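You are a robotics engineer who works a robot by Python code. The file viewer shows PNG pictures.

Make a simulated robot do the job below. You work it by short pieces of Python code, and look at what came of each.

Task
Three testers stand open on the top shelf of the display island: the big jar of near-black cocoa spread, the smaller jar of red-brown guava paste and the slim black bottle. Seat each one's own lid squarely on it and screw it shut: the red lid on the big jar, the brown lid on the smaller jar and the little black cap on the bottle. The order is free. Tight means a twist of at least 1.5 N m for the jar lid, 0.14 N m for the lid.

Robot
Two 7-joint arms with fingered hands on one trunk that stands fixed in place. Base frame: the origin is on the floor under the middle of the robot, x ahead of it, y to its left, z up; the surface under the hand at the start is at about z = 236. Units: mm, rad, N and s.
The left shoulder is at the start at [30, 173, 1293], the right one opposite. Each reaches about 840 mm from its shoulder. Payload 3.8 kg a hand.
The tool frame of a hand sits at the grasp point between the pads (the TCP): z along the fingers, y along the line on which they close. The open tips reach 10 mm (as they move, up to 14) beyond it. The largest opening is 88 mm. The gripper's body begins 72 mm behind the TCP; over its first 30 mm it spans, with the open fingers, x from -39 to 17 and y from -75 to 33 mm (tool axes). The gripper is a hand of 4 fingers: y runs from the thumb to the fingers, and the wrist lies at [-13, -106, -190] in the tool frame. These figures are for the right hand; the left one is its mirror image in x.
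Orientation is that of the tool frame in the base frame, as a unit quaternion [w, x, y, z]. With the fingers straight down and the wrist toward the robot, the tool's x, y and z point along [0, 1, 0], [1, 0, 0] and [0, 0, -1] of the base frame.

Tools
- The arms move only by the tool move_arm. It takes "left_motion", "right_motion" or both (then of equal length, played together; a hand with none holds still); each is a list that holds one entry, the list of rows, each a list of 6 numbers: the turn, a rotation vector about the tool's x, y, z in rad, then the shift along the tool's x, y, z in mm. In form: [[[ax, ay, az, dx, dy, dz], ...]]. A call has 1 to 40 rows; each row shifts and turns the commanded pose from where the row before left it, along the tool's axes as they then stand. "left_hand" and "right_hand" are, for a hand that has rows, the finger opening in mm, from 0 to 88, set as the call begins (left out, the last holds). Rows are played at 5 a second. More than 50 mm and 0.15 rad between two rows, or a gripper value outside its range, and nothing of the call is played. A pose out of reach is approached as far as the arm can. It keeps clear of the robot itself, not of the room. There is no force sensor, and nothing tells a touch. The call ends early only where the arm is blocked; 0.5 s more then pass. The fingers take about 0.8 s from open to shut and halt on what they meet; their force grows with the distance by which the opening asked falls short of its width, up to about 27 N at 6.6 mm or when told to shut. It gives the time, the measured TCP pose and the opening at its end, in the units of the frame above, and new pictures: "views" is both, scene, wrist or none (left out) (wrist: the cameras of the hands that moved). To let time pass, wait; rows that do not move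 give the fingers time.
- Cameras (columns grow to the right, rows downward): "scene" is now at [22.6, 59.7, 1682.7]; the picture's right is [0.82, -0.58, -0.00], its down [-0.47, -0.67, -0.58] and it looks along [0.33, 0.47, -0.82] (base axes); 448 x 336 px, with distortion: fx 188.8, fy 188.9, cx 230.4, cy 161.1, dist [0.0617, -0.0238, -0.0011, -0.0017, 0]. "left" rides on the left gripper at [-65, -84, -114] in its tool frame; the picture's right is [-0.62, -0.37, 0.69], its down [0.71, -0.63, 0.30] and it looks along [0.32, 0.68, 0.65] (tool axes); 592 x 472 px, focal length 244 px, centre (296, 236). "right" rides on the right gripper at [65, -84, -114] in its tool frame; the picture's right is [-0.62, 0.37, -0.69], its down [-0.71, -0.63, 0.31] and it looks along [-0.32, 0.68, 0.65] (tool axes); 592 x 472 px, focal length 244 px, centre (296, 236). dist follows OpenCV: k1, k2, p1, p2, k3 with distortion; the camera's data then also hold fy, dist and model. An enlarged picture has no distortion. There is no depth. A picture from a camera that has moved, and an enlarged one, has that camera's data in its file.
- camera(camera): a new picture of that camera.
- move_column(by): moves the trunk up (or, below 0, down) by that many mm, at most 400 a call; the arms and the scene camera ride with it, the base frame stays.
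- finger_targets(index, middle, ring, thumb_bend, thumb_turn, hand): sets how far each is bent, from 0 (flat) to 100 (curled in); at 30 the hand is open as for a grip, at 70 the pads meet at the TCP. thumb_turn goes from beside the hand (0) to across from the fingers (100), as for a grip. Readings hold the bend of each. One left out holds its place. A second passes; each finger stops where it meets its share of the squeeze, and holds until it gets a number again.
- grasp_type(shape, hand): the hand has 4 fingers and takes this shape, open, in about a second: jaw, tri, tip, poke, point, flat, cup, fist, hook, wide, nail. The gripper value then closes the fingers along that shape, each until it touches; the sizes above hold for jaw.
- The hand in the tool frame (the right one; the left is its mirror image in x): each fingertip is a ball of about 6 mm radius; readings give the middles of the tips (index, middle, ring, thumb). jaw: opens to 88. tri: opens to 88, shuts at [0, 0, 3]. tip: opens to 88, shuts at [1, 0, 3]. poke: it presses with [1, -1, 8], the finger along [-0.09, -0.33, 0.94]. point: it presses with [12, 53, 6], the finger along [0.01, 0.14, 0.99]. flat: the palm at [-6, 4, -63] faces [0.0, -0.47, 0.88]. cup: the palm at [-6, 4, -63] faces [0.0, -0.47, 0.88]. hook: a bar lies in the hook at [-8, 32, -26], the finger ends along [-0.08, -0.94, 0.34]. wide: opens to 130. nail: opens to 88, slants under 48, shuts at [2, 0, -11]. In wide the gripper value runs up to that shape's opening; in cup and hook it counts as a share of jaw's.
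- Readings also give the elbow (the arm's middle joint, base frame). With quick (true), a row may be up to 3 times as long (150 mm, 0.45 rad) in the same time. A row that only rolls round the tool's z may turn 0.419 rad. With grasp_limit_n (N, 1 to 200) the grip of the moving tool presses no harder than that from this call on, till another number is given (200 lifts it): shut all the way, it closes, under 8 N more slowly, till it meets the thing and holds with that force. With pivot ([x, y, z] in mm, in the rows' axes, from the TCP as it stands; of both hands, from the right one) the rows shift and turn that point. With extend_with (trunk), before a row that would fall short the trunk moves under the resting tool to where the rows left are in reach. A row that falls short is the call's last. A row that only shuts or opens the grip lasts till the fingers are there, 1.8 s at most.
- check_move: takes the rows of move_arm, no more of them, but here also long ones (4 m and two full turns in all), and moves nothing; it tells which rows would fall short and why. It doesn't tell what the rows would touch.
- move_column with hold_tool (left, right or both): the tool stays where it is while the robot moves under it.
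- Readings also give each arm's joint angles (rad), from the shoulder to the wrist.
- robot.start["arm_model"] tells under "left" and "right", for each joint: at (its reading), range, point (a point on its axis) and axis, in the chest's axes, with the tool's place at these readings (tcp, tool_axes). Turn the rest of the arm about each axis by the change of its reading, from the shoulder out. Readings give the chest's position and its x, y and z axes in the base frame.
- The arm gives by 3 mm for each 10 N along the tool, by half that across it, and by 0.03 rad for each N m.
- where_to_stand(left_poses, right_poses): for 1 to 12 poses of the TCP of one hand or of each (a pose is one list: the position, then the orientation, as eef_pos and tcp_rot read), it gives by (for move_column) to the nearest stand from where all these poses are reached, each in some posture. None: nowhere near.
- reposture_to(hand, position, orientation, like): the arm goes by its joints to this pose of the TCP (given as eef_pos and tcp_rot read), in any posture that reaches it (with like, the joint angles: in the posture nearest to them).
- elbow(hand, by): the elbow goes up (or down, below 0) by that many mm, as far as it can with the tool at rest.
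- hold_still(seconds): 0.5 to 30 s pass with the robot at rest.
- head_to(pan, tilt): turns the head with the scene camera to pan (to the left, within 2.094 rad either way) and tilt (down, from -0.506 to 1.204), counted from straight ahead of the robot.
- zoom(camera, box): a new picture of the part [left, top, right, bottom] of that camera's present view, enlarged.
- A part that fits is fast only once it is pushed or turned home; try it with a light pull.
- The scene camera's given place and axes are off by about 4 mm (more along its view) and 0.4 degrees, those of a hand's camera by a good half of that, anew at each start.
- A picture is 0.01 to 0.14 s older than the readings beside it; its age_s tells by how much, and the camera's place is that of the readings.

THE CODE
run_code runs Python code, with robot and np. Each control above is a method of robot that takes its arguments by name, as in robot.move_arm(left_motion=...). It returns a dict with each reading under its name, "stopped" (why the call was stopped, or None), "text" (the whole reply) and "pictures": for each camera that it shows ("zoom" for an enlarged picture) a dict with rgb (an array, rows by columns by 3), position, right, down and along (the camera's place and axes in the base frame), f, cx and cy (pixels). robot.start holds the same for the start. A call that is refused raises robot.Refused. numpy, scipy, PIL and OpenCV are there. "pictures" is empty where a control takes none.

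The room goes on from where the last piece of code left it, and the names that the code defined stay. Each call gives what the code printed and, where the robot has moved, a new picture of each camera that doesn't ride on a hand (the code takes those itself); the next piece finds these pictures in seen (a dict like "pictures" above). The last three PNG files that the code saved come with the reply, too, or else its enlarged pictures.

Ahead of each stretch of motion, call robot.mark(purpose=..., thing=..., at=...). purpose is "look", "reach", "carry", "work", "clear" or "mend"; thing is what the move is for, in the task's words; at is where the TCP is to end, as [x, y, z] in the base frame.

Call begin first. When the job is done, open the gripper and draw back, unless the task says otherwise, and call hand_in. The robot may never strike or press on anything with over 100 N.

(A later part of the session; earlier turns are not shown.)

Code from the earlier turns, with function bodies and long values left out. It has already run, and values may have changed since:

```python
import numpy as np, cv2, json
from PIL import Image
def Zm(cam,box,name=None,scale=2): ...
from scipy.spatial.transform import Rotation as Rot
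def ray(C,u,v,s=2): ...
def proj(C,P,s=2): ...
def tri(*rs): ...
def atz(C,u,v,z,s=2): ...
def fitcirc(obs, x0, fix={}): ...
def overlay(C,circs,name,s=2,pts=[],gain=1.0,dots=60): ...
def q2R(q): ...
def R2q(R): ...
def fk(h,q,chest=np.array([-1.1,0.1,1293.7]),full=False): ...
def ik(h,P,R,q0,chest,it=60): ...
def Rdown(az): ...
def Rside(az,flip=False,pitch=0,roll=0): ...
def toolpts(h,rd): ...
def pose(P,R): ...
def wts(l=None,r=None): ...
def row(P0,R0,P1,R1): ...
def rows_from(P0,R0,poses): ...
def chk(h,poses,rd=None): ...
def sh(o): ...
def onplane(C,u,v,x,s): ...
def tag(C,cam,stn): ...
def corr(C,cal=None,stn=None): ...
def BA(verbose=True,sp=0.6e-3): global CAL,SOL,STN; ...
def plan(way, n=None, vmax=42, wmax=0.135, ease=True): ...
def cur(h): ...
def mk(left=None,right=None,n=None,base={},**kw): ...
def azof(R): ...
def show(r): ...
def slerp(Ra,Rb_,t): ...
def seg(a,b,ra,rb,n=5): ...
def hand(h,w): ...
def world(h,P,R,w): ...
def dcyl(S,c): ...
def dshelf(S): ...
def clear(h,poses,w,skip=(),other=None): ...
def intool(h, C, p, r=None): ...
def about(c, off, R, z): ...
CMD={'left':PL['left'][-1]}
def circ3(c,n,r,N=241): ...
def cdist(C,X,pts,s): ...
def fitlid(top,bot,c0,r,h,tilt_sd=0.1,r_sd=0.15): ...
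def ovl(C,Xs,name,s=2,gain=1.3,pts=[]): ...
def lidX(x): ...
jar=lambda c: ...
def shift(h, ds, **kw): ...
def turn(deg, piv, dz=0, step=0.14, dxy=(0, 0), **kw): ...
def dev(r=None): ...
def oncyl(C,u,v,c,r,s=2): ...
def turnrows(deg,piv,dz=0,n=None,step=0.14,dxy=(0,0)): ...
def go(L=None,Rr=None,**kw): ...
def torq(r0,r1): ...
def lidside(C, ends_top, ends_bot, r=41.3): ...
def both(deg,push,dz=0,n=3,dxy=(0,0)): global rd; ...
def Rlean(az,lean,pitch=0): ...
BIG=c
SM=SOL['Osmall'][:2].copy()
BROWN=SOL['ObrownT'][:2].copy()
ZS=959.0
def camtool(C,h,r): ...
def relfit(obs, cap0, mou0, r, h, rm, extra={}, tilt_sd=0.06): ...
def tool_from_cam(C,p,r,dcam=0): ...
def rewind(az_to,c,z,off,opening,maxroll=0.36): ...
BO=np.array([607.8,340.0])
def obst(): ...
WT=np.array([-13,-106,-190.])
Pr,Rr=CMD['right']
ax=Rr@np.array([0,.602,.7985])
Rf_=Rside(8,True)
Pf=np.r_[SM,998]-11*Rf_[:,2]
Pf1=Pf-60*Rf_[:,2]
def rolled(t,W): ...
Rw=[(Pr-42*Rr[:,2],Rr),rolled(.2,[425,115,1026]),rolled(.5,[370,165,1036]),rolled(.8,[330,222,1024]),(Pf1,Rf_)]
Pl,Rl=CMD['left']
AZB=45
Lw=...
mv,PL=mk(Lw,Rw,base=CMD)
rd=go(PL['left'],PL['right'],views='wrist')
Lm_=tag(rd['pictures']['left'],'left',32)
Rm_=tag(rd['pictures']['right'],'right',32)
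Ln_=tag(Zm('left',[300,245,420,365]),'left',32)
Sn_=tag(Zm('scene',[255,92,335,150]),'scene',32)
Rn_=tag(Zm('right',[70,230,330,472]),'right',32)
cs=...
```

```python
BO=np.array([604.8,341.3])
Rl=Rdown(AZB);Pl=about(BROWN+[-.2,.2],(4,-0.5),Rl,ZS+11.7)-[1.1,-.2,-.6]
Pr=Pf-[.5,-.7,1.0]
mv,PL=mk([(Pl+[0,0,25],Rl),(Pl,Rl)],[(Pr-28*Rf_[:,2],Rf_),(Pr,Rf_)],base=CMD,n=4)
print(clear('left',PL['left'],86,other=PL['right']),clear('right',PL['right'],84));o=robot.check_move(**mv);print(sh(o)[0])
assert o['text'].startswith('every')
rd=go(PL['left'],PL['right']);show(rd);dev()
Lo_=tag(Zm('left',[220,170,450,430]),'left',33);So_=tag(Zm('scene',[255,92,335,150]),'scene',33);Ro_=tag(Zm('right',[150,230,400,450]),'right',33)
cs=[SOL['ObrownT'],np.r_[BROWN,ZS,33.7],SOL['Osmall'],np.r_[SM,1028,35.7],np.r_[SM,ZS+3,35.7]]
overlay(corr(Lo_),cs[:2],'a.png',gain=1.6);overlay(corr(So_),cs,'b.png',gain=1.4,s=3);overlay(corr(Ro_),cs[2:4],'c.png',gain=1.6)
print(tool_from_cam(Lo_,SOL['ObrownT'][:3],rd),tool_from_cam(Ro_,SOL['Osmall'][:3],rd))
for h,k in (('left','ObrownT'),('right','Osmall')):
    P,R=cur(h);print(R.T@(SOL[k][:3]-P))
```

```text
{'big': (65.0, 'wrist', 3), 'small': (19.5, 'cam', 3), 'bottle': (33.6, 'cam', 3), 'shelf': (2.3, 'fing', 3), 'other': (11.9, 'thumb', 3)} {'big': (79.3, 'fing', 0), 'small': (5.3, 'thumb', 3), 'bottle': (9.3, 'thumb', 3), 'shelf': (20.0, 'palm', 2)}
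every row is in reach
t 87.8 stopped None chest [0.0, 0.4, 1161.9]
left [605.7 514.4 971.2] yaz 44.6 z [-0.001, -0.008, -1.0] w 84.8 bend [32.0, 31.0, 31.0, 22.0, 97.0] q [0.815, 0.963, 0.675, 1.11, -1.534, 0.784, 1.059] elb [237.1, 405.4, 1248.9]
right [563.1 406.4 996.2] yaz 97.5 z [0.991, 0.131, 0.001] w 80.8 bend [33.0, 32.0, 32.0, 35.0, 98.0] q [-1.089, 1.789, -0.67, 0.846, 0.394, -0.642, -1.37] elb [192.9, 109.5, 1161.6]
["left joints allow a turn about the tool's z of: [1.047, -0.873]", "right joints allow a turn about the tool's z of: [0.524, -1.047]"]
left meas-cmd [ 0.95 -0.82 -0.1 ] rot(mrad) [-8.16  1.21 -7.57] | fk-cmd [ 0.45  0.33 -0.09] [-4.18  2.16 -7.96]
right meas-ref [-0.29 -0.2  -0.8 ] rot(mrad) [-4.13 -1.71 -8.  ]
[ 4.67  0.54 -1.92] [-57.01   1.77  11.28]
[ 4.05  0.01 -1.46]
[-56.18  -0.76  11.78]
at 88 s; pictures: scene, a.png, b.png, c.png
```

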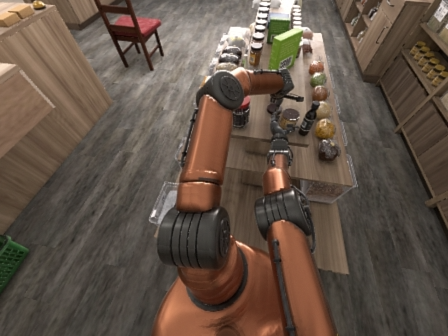

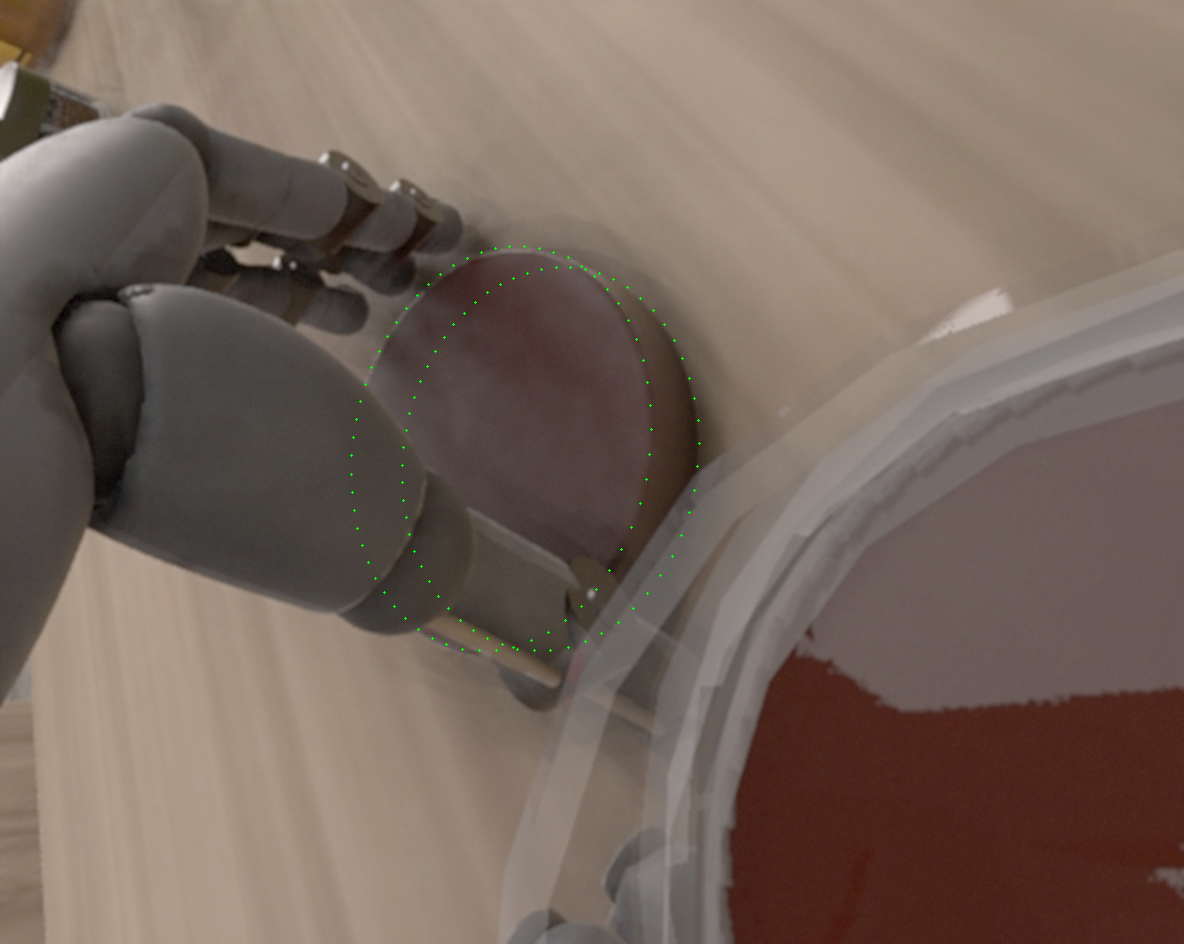

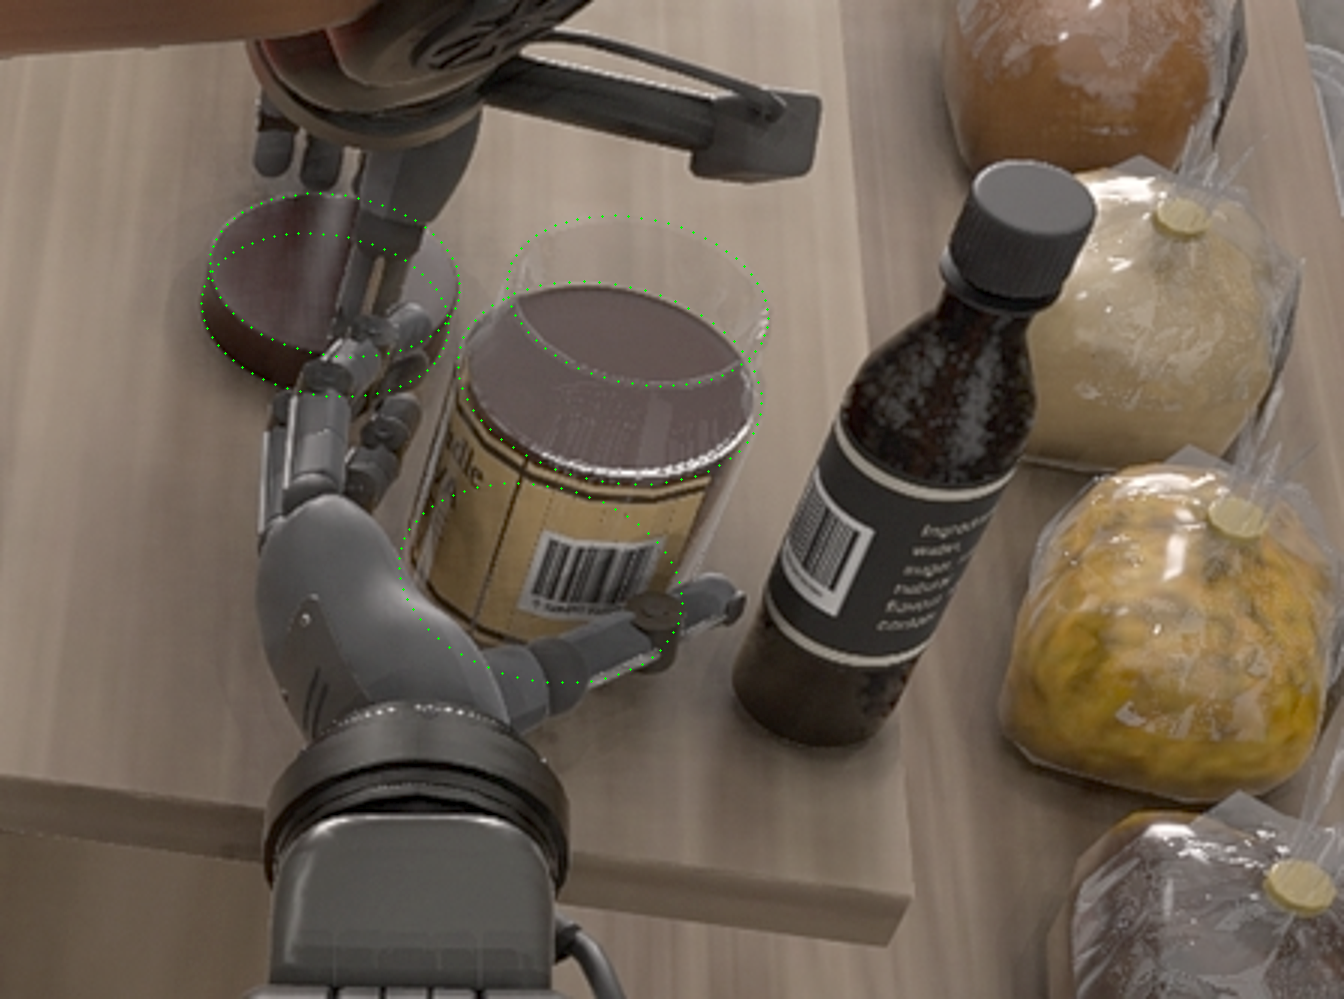

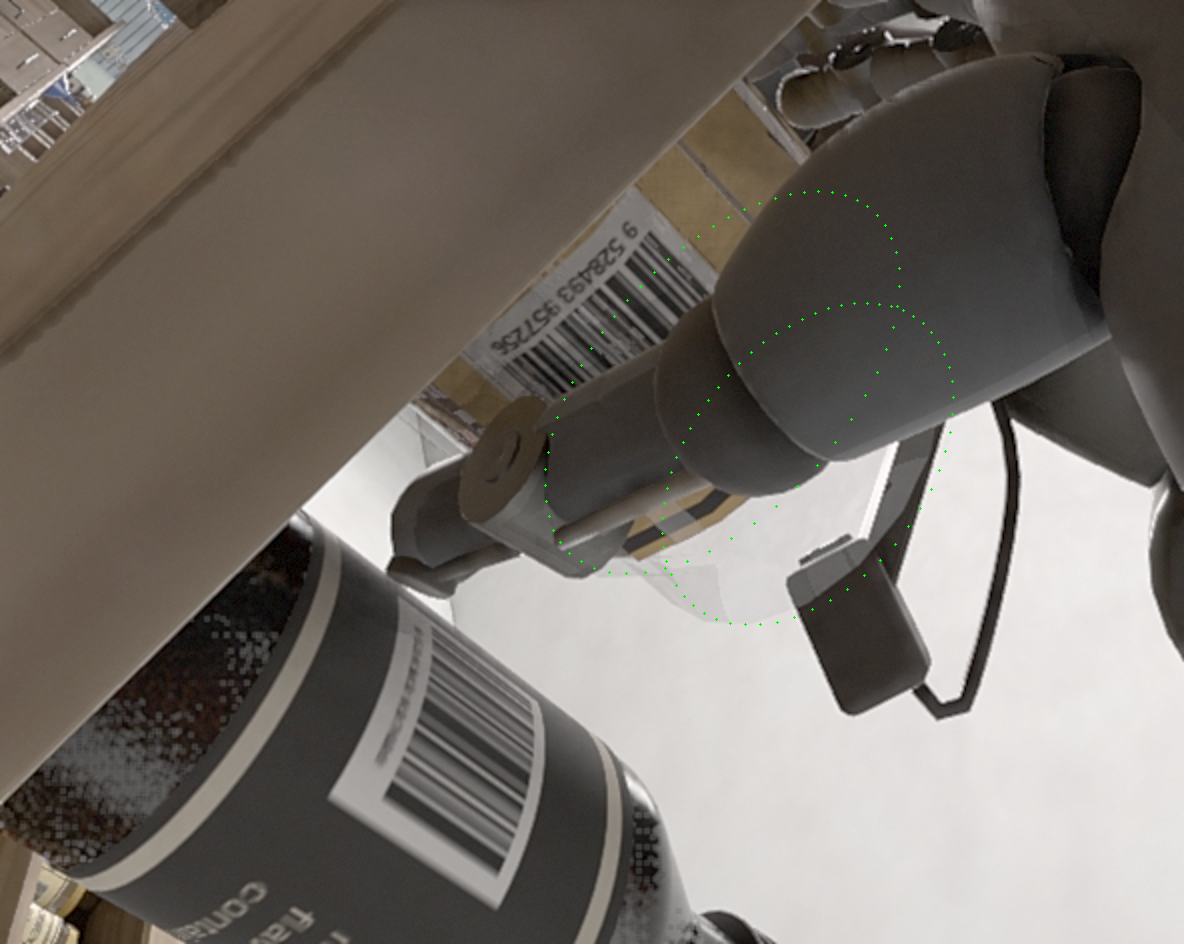

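```python
Pl,Rl=CMD['left'];Pr,Rr=CMD['right']
rd=robot.move_arm(left_motion=[[[0]*6]],right_motion=[[[0]*6]],left_hand=0,right_hand=0,grasp_limit_n=200)
show(rd);dev();print(rd['left_fingertips'],rd['right_fingertips'])
Lp_=tag(Zm('left',[220,170,450,430]),'left',34);Sp_=tag(Zm('scene',[255,92,335,150]),'scene',34)
overlay(corr(Lp_),cs[:2],'a.png',gain=1.6);overlay(corr(Sp_),cs,'b.png',gain=1.4,s=3)
AZ0=100;off=(4,-1)
Lw=[(Pl+[1,2,45],Rdown(46)),(np.array([602,497,1072.]),Rdown(56)),(np.array([590,450,1086.]),Rdown(80)),(about(SM,off,Rdown(AZ0),1072.5)-[1,1,0],Rdown(AZ0))]
mv,PL=mk(Lw,base=CMD)
for i,(p,r) in enumerate(PL['left']):
    c=p+r@np.array([*off,11.7]);print(np.round(c),round(azof(r)),'lid-jar',round(np.hypot(*(c[:2]-SM))),{k:v[:2] for k,v in clear('left',[(p,r)],64,skip=('big','shelf'),other=[CMD['right']]).items()})
turnp=[(about(SM,off,Rdown(a),1052),Rdown(a)) for a in np.arange(AZ0,-90,-10)]
print(len(PL['left']),sh(robot.check_move(left_motion=[rows_from(*CMD['left'],PL['left']+turnp)])))
for a,p in zip(np.arange(AZ0,-90,-10),turnp): print(a,{k:v[:2] for k,v in clear('left',[p],64,skip=('small','shelf'),other=[CMD['right']]).items()})
```

```text
t 90.2 stopped None chest [0.6, -0.5, 1161.9]
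left [605.8 514.8 971.5] yaz 44.6 z [-0.001, -0.008, -1.0] w 72.5 bend [42.0, 44.0, 46.0, 35.0, 98.0] q [0.813, 0.965, 0.675, 1.108, -1.534, 0.784, 1.059] elb [241.0, 407.6, 1249.4]
right [561.3 407.2 997.2] yaz 97.7 z [0.991, 0.134, -0.0] w 61.6 bend [40.0, 43.0, 44.0, 46.0, 99.0] q [-1.089, 1.789, -0.672, 0.845, 0.393, -0.641, -1.37] elb [192.9, 109.5, 1161.6]
["left joints allow a turn about the tool's z of: [1.047, -0.873]", "right joints allow a turn about the tool's z of: [0.524, -1.047]"]
left meas-cmd [ 1.05 -0.42  0.2 ] rot(mrad) [-8.16  1.21 -7.57] | fk-cmd [ 1.89 -1.47 -0.45] [-4.99  1.62 -8.81]
right meas-ref [-2.09  0.6   0.2 ] rot(mrad) [-4.23 -0.3  -5.27]
[[-4.7, 33.8, 6.1], [9.6, 34.2, 2.8], [23.2, 32.7, -0.5], [-1.5, -39.3, 4.2]] [[4.8, 37.6, 5.4], [-8.9, 35.6, 3.3], [-23.3, 35.6, 0.8], [-0.2, -33.4, 3.1]]
[602. 519. 981.] 45 lid-jar 115 {'small': (38.0, 'thumb'), 'bottle': (35.0, 'cam'), 'other': (18.9, 'thumb')}
[ 602.  517. 1022.] 48 lid-jar 113 {'small': (34.7, 'thumb'), 'bottle': (46.7, 'cam'), 'other': (20.8, 'thumb')}
[ 598.  500. 1059.] 55 lid-jar 96 {'small': (25.5, 'thumb'), 'bottle': (67.1, 'cam'), 'other': (40.8, 'thumb')}
[ 595.  486. 1067.] 63 lid-jar 81 {'small': (19.8, 'thumb'), 'bottle': (71.6, 'cam'), 'other': (49.6, 'thumb')}
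[ 592.  471. 1072.] 70 lid-jar 66 {'small': (21.9, 'thumb'), 'bottle': (70.3, 'thumb'), 'other': (59.0, 'thumb')}
[ 588.  456. 1074.] 77 lid-jar 50 {'small': (24.3, 'thumb'), 'bottle': (56.6, 'thumb'), 'other': (64.4, 'fing')}
[ 584.  441. 1074.] 84 lid-jar 35 {'small': (23.9, 'thumb'), 'bottle': (42.9, 'thumb'), 'other': (55.5, 'fing')}
[ 579.  426. 1070.] 91 lid-jar 19 {'small': (19.9, 'thumb'), 'bottle': (28.6, 'thumb'), 'other': (47.1, 'fing')}
[ 576.  413. 1064.] 97 lid-jar 5 {'small': (14.6, 'thumb'), 'bottle': (16.7, 'thumb'), 'other': (41.0, 'fing')}
[ 574.  406. 1061.] 100 lid-jar 1 {'small': (11.4, 'fing'), 'bottle': (10.7, 'thumb'), 'other': (38.6, 'fing')}
10 ['left hand would fall short: row 29 (row 29: the arm is stretched; short by 3.0 mm and 0.122 rad; no clear posture reaches the last pose from here; it does with the tool turned by [0.419, -0.297, 0.0] rad about the base axes; with extend_with the robot looks for a place from which the rows are in reach)']
100 {'big': (117.5, 'fing'), 'bottle': (6.8, 'thumb'), 'other': (19.7, 'fing')}
90 {'big': (120.0, 'fing'), 'bottle': (10.0, 'thumb'), 'other': (20.2, 'fing')}
80 {'big': (123.8, 'fing'), 'bottle': (14.8, 'thumb'), 'other': (21.3, 'fing')}
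70 {'big': (128.8, 'fing'), 'bottle': (20.7, 'thumb'), 'other': (23.0, 'fing')}
60 {'big': (134.8, 'fing'), 'bottle': (26.9, 'thumb'), 'other': (26.6, 'fing')}
50 {'big': (139.9, 'fing'), 'bottle': (33.0, 'thumb'), 'other': (31.4, 'fing')}
40 {'big': (143.6, 'palm'), 'bottle': (38.8, 'thumb'), 'other': (37.1, 'fing')}
30 {'big': (143.0, 'palm'), 'bottle': (42.5, 'palm'), 'other': (40.4, 'thumb')}
20 {'big': (137.0, 'wrist'), 'bottle': (41.9, 'palm'), 'other': (39.0, 'thumb')}
10 {'big': (130.1, 'wrist'), 'bottle': (36.0, 'fing'), 'other': (35.6, 'thumb')}
0 {'big': (123.3, 'wrist'), 'bottle': (29.4, 'fing'), 'other': (31.6, 'thumb')}
-10 {'big': (118.6, 'wrist'), 'bottle': (22.7, 'fing'), 'other': (27.3, 'thumb')}
-20 {'big': (113.5, 'wrist'), 'bottle': (16.6, 'fing'), 'other': (24.4, 'thumb')}
-30 {'big': (110.2, 'wrist'), 'bottle': (11.3, 'fing'), 'other': (22.2, 'thumb')}
-40 {'big': (109.3, 'wrist'), 'bottle': (7.2, 'fing'), 'other': (21.4, 'thumb')}
-50 {'big': (110.3, 'cam'), 'bottle': (5.2, 'fing'), 'other': (20.7, 'thumb')}
-60 {'big': (99.9, 'cam'), 'bottle': (5.8, 'fing'), 'other': (20.4, 'thumb')}
-70 {'big': (93.0, 'cam'), 'bottle': (5.9, 'fing'), 'other': (20.9, 'thumb')}
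-80 {'big': (90.1, 'cam'), 'bottle': (3.9, 'fing'), 'other': (21.9, 'thumb')}
at 90 s; pictures: scene, a.png, b.png
```

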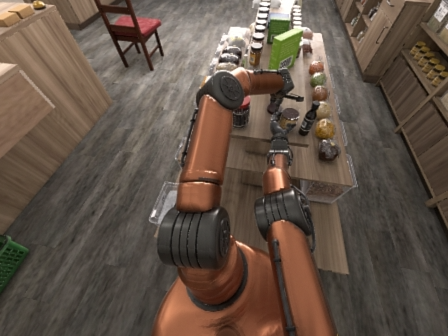

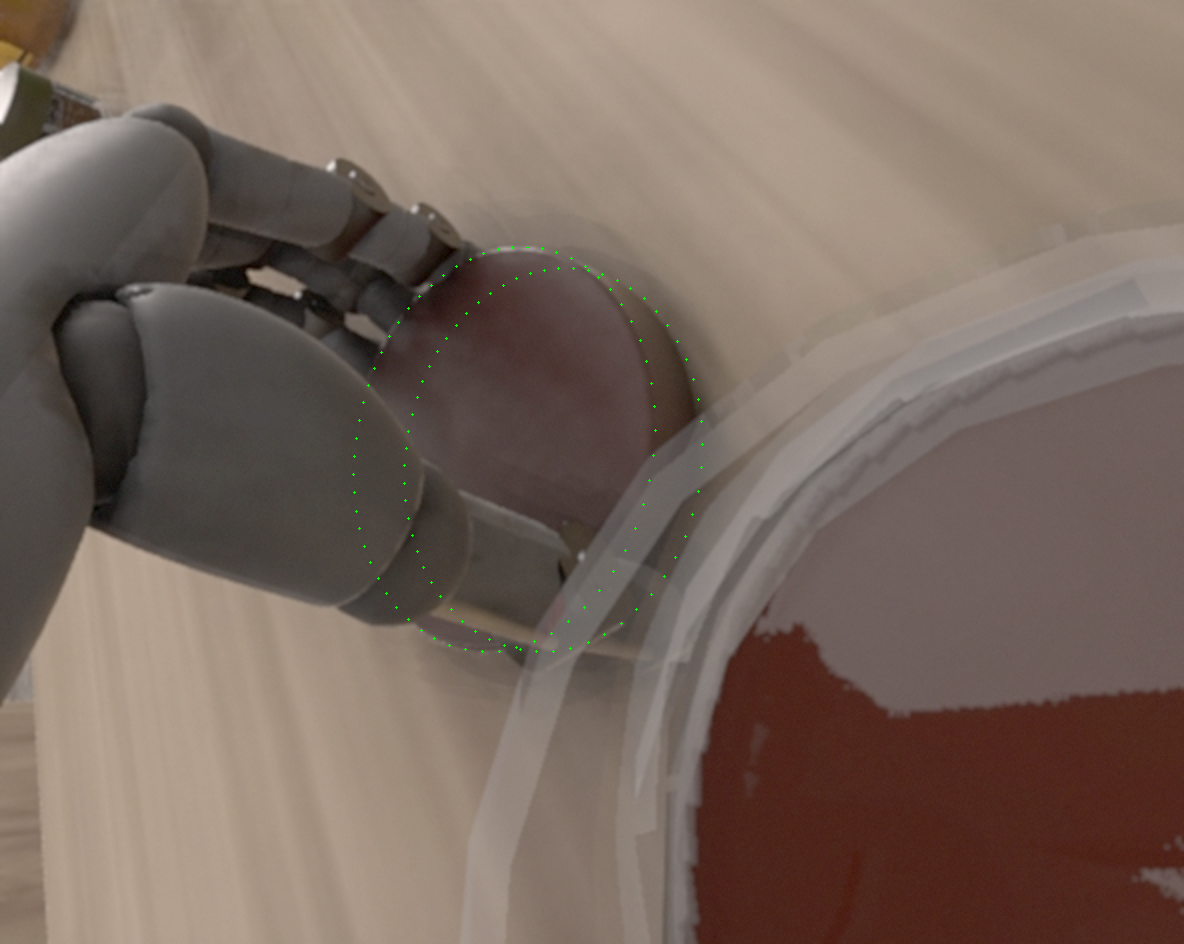

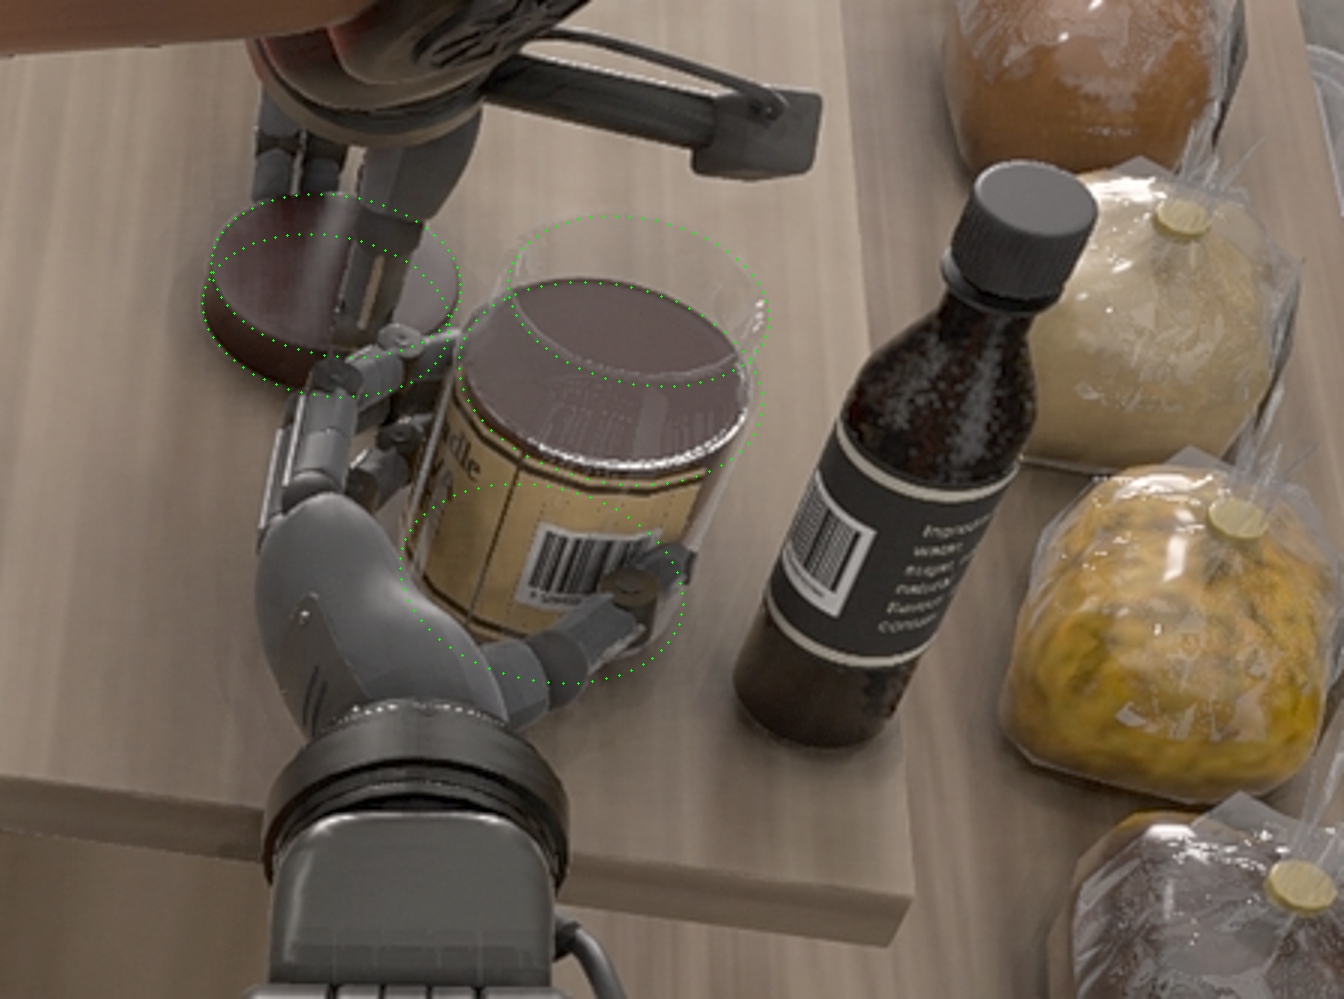

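```python
import inspect
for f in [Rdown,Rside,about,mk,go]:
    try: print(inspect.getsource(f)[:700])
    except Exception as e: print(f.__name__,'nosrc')
print(SM,BO,BIG,BROWN)
for P,R in PL['left']: print(P,round(azof(R),1))
Zs=tag(Zm('scene',[255,92,335,150]),'scene','s9')
overlay(corr(Zs),[[575,410,1052.4,29.9],[575,410,959,35.7],[BO[0],BO[1],1111,13]],'a.png',s=2)
L=robot.camera(camera='left')['pictures']['left'];Image.fromarray(L['rgb']).resize((1184,944),Image.BICUBIC).save('b.png')
Rc=robot.camera(camera='right')['pictures']['right'];Image.fromarray(Rc['rgb']).resize((1184,944),Image.BICUBIC).save('c.png')
```

```text
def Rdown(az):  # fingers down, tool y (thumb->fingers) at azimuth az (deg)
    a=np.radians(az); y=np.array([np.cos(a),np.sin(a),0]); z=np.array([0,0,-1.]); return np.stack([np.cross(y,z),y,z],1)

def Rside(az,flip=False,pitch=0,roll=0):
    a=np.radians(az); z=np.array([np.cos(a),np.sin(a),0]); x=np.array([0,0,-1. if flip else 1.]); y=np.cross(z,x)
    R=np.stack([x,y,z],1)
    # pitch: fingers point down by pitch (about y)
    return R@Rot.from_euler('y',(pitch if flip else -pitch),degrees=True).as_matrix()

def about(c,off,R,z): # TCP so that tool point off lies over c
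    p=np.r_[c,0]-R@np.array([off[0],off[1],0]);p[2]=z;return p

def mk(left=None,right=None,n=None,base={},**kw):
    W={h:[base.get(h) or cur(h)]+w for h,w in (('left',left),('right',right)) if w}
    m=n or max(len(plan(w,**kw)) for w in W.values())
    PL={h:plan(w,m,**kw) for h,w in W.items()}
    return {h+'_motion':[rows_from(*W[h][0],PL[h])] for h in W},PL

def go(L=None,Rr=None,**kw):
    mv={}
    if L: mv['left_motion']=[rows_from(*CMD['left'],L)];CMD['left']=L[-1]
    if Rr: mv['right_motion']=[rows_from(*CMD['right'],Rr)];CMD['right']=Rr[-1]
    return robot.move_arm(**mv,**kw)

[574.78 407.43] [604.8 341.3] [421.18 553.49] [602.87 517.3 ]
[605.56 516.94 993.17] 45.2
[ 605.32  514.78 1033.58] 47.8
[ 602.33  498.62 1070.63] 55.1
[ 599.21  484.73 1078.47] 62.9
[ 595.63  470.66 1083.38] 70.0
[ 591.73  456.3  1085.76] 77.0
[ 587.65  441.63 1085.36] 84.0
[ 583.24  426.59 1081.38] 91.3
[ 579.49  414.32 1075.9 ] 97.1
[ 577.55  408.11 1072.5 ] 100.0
at 90 s; pictures: a.png, b.png, c.png
```

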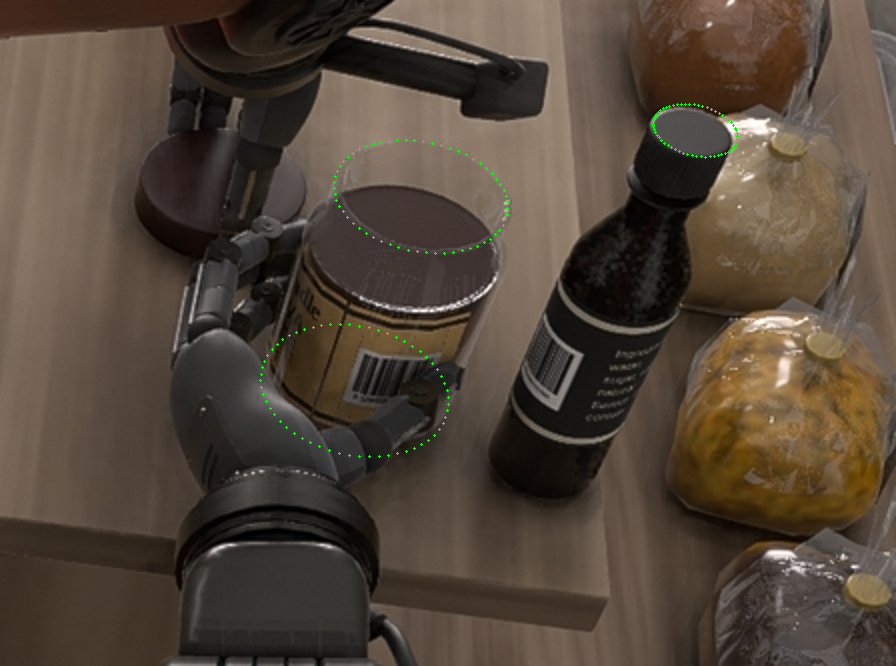

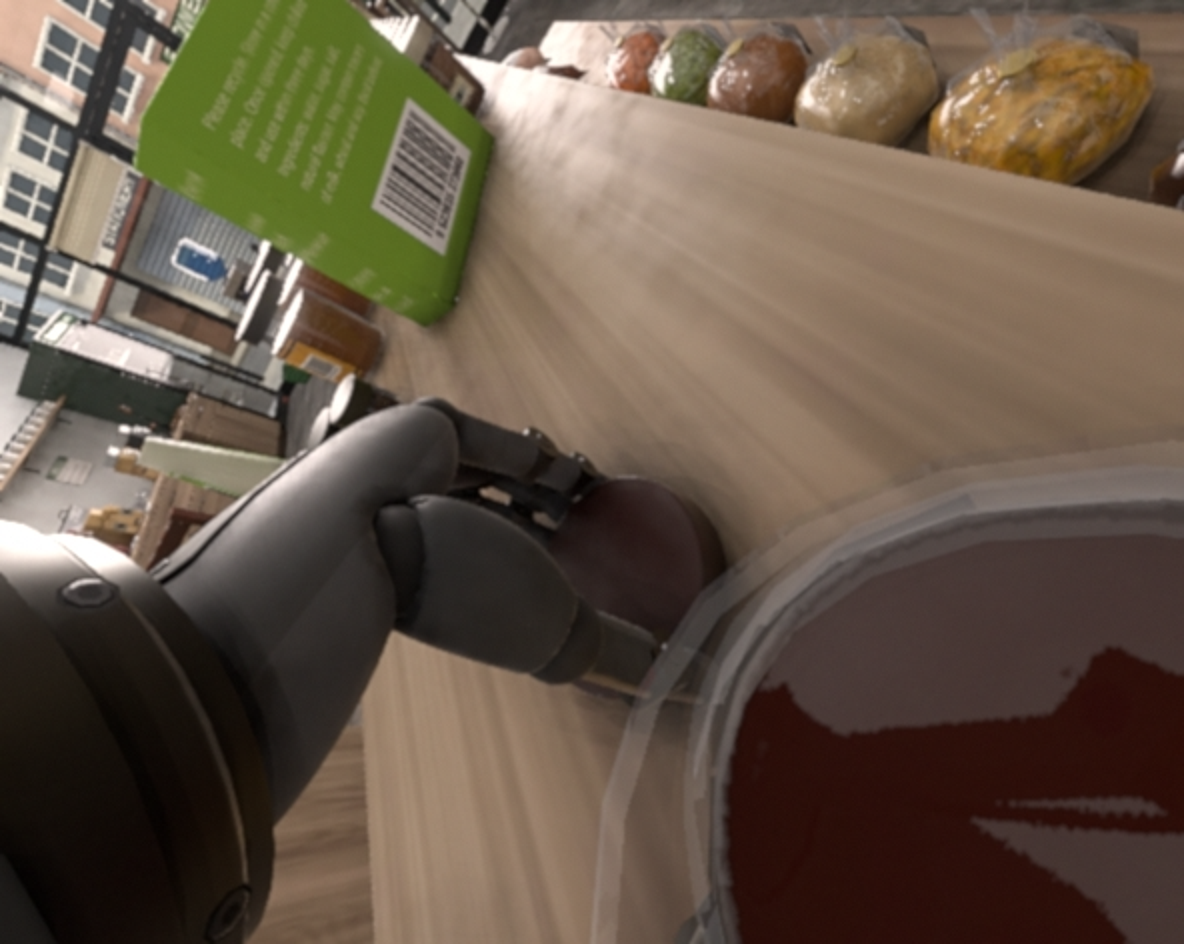

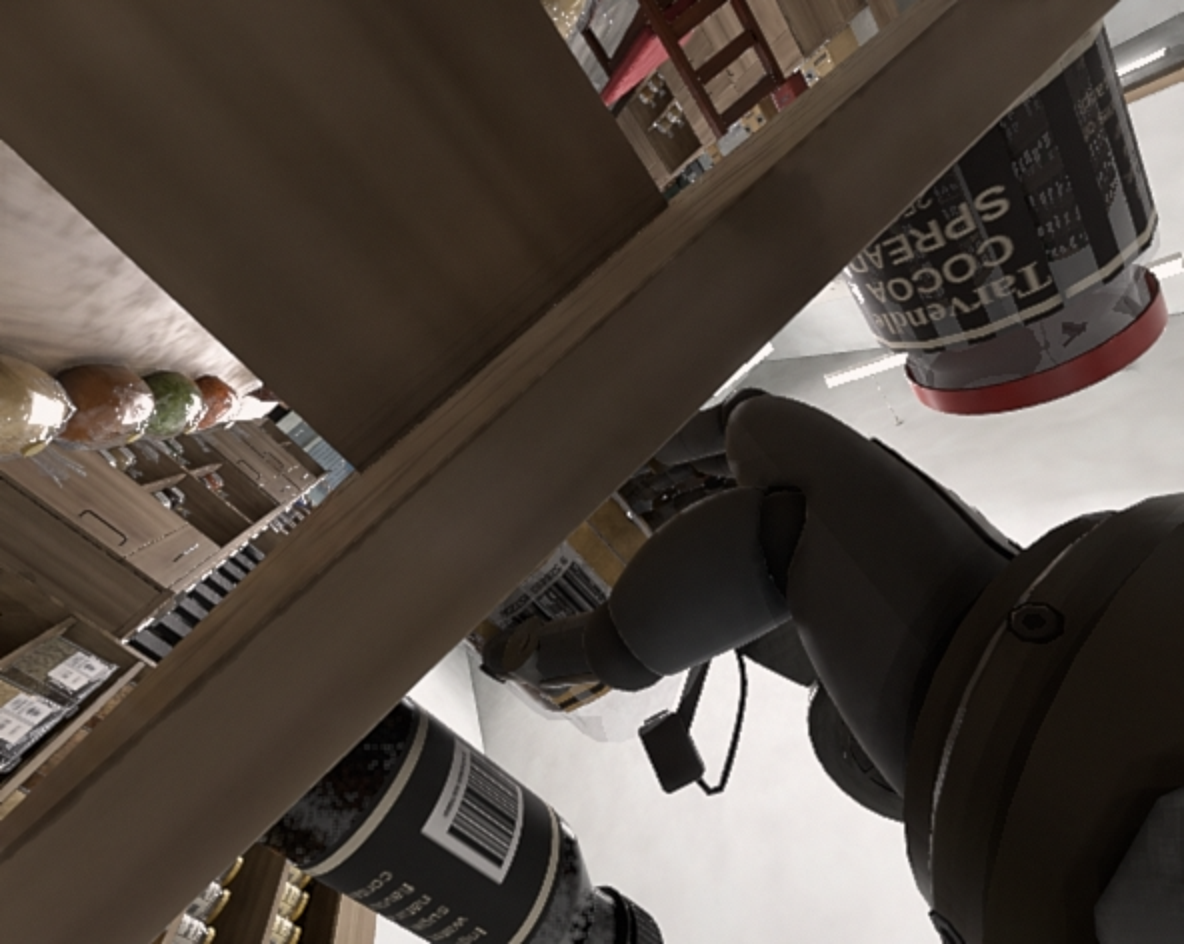

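```python
SM=np.array([575.0,409.8])
LP=[(P+np.array([0.2,2.4,0])*min(1,max(0,(i-1)/8)),R) for i,(P,R) in enumerate(PL['left'])]
print(clear('left',LP[1:],64,other=[CMD['right']]))
o=robot.check_move(left_motion=[rows_from(*CMD['left'],LP)]);print(sh(o))
robot.mark(purpose='carry',thing='brown lid',at=[float(v) for v in LP[-1][0]])
rd=go(LP);show(rd);dev();print(rd['left_fingertips'],rd['right_fingertips'])
Zs=tag(Zm('scene',[255,82,335,142],'a.png'),'scene','s10')
L=robot.camera(camera='left')['pictures']['left'];Image.fromarray(L['rgb']).resize((1184,944),Image.BICUBIC).save('b.png')
Zr=tag(Zm('right',[210,280,370,408],'c.png'),'right','s10')
```

```text
{'big': (101.5, 'wrist', 0), 'small': (11.4, 'fing', 8), 'bottle': (12.1, 'thumb', 8), 'shelf': (64.6, 'fing', 0), 'other': (20.8, 'thumb', 0)}
['every row is in reach']
t 93.0 stopped None chest [0.8, -0.8, 1162.0]
left [ 578.2  410.  1072.9] yaz 99.6 z [-0.002, -0.002, -1.0] w 72.3 bend [43.0, 44.0, 46.0, 34.0, 99.0] q [0.431, 0.908, 0.597, 1.011, -1.433, 1.607, 1.936] elb [283.0, 320.2, 1294.6]
right [563.2 405.9 997.6] yaz 97.7 z [0.991, 0.134, 0.001] w 61.4 bend [41.0, 43.0, 44.0, 47.0, 100.0] q [-1.086, 1.791, -0.672, 0.84, 0.391, -0.639, -1.37] elb [193.7, 104.9, 1162.6]
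["left joints allow a turn about the tool's z of: [2.793, -0.349]"]
left meas-cmd [ 0.45 -0.51  0.4 ] rot(mrad) [-2.17  1.82 -6.26] | fk-cmd [ 0.85 -1.83 -0.  ] [-3.3  -0.17 -9.81]
right meas-ref [-0.19 -0.7   0.6 ] rot(mrad) [-6.96 -1.9  -5.17]
[[-5.0, 32.9, 5.6], [8.5, 35.1, 4.1], [22.8, 31.6, 0.1], [0.1, -39.6, 3.7]] [[4.8, 37.6, 5.4], [-8.9, 35.6, 3.3], [-23.3, 35.6, 0.8], [-0.2, -33.4, 3.1]]
at 93 s; pictures: scene, a.png, b.png, c.png
```

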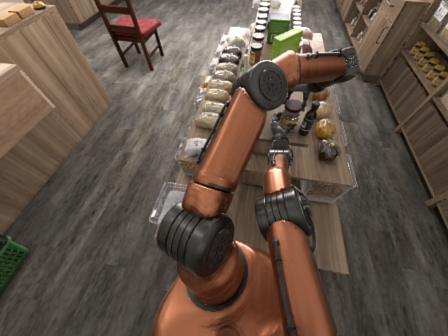

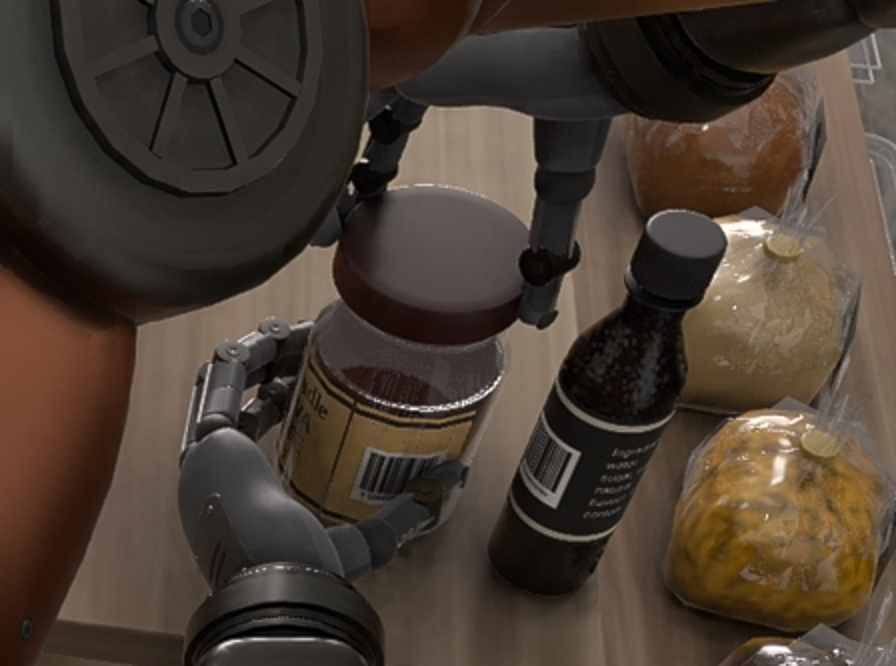

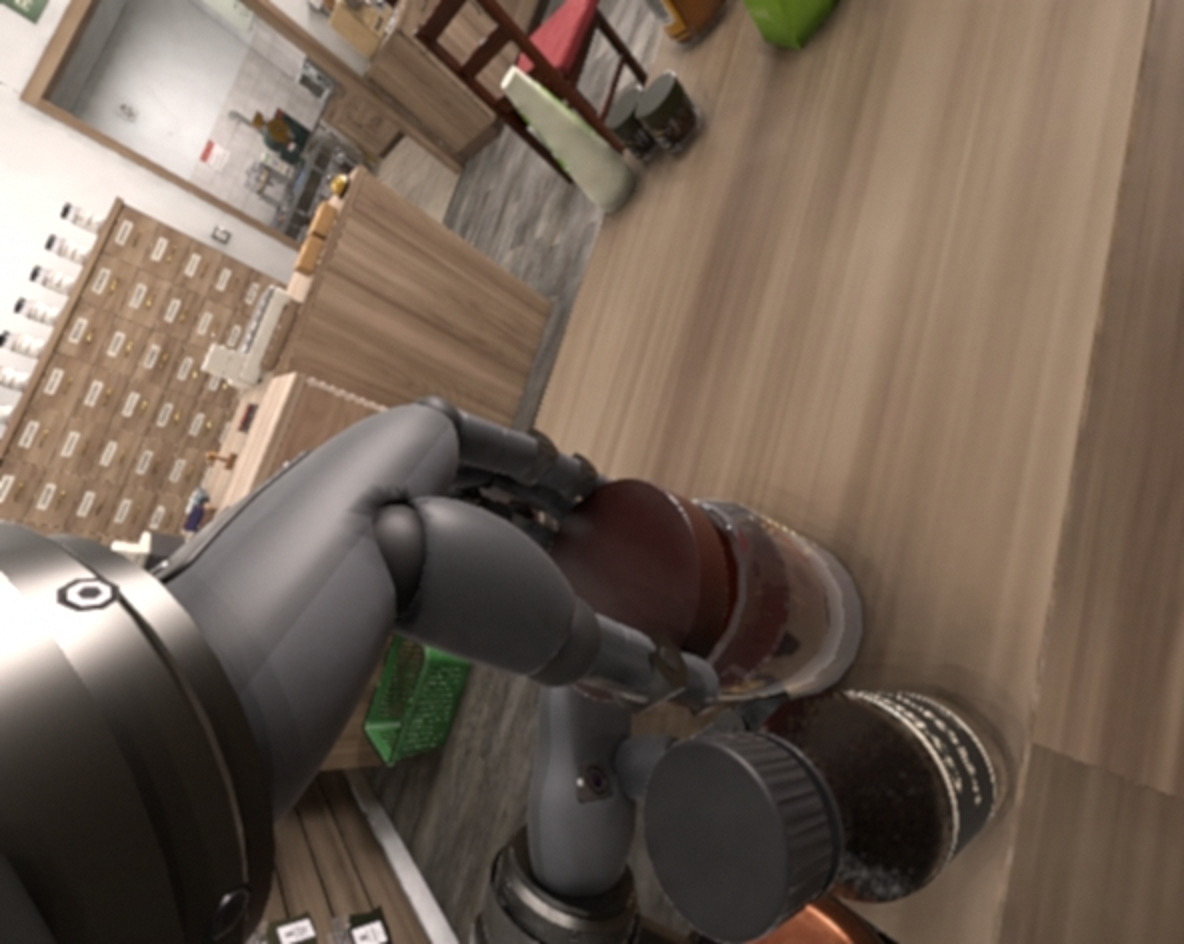

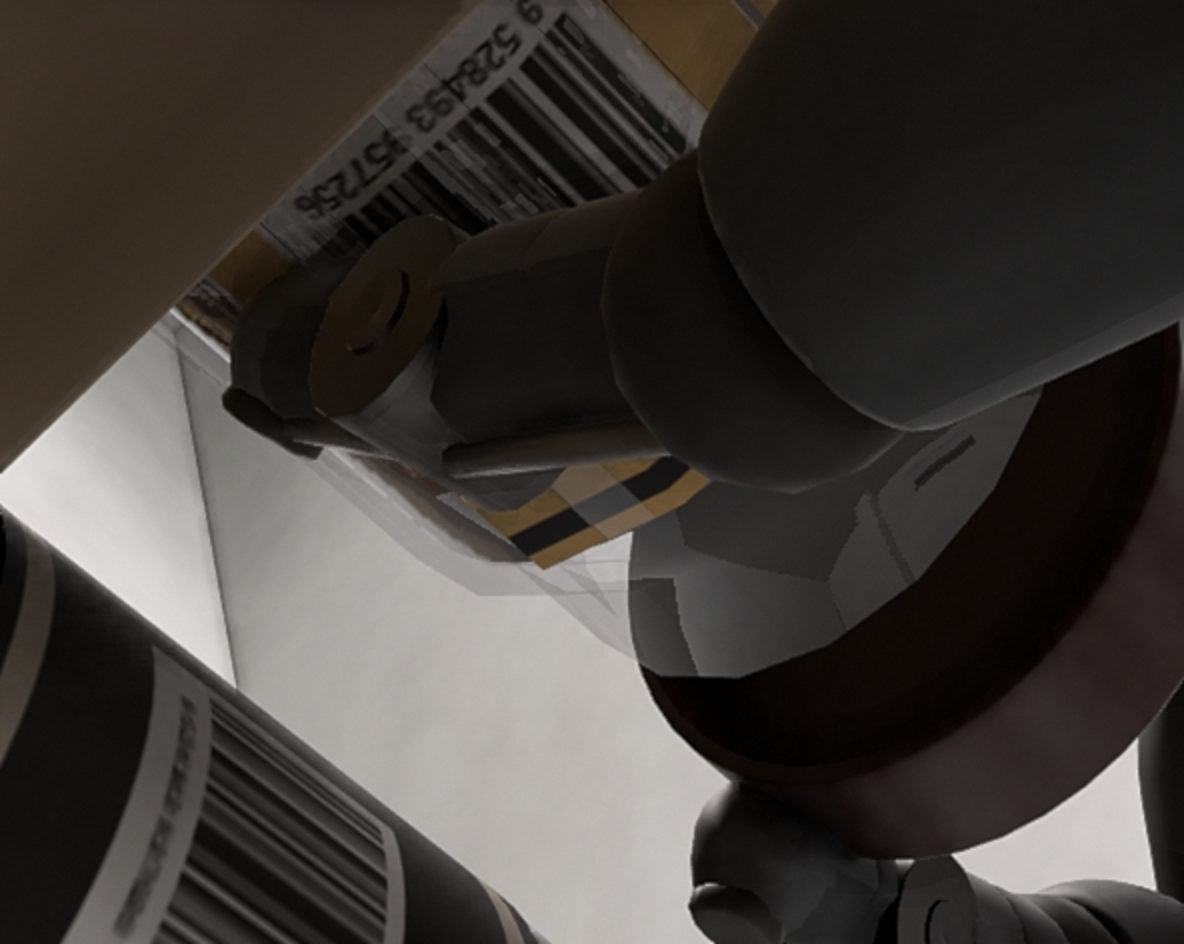

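```python
Zs=tag(Zm('scene',[276,93,329,133]),'scene','s10')
Zl=tag(Zm('left',[270,225,440,360]),'left','s10')
Zr=tag(Zm('right',[262,305,392,409]),'right','s10')
P,R=toolpts('left',rd);lc=P+R@np.array([4,-1,-2]);print(lc)
circs=[[lc[0],lc[1],lc[2],33.65],[lc[0],lc[1],lc[2]-13.6,33.65],[SM[0],SM[1],1052.4,29.9]]
overlay(corr(Zs),circs,'a.png',s=2,gain=1.5,dots=40)
overlay(corr(Zl),circs,'b.png',s=2,gain=1.5,dots=40)
overlay(corr(Zr),circs,'c.png',s=2,gain=2,dots=40)
```

```text
[ 574.43  408.35 1074.91]
at 93 s; pictures: a.png, b.png, c.png
```

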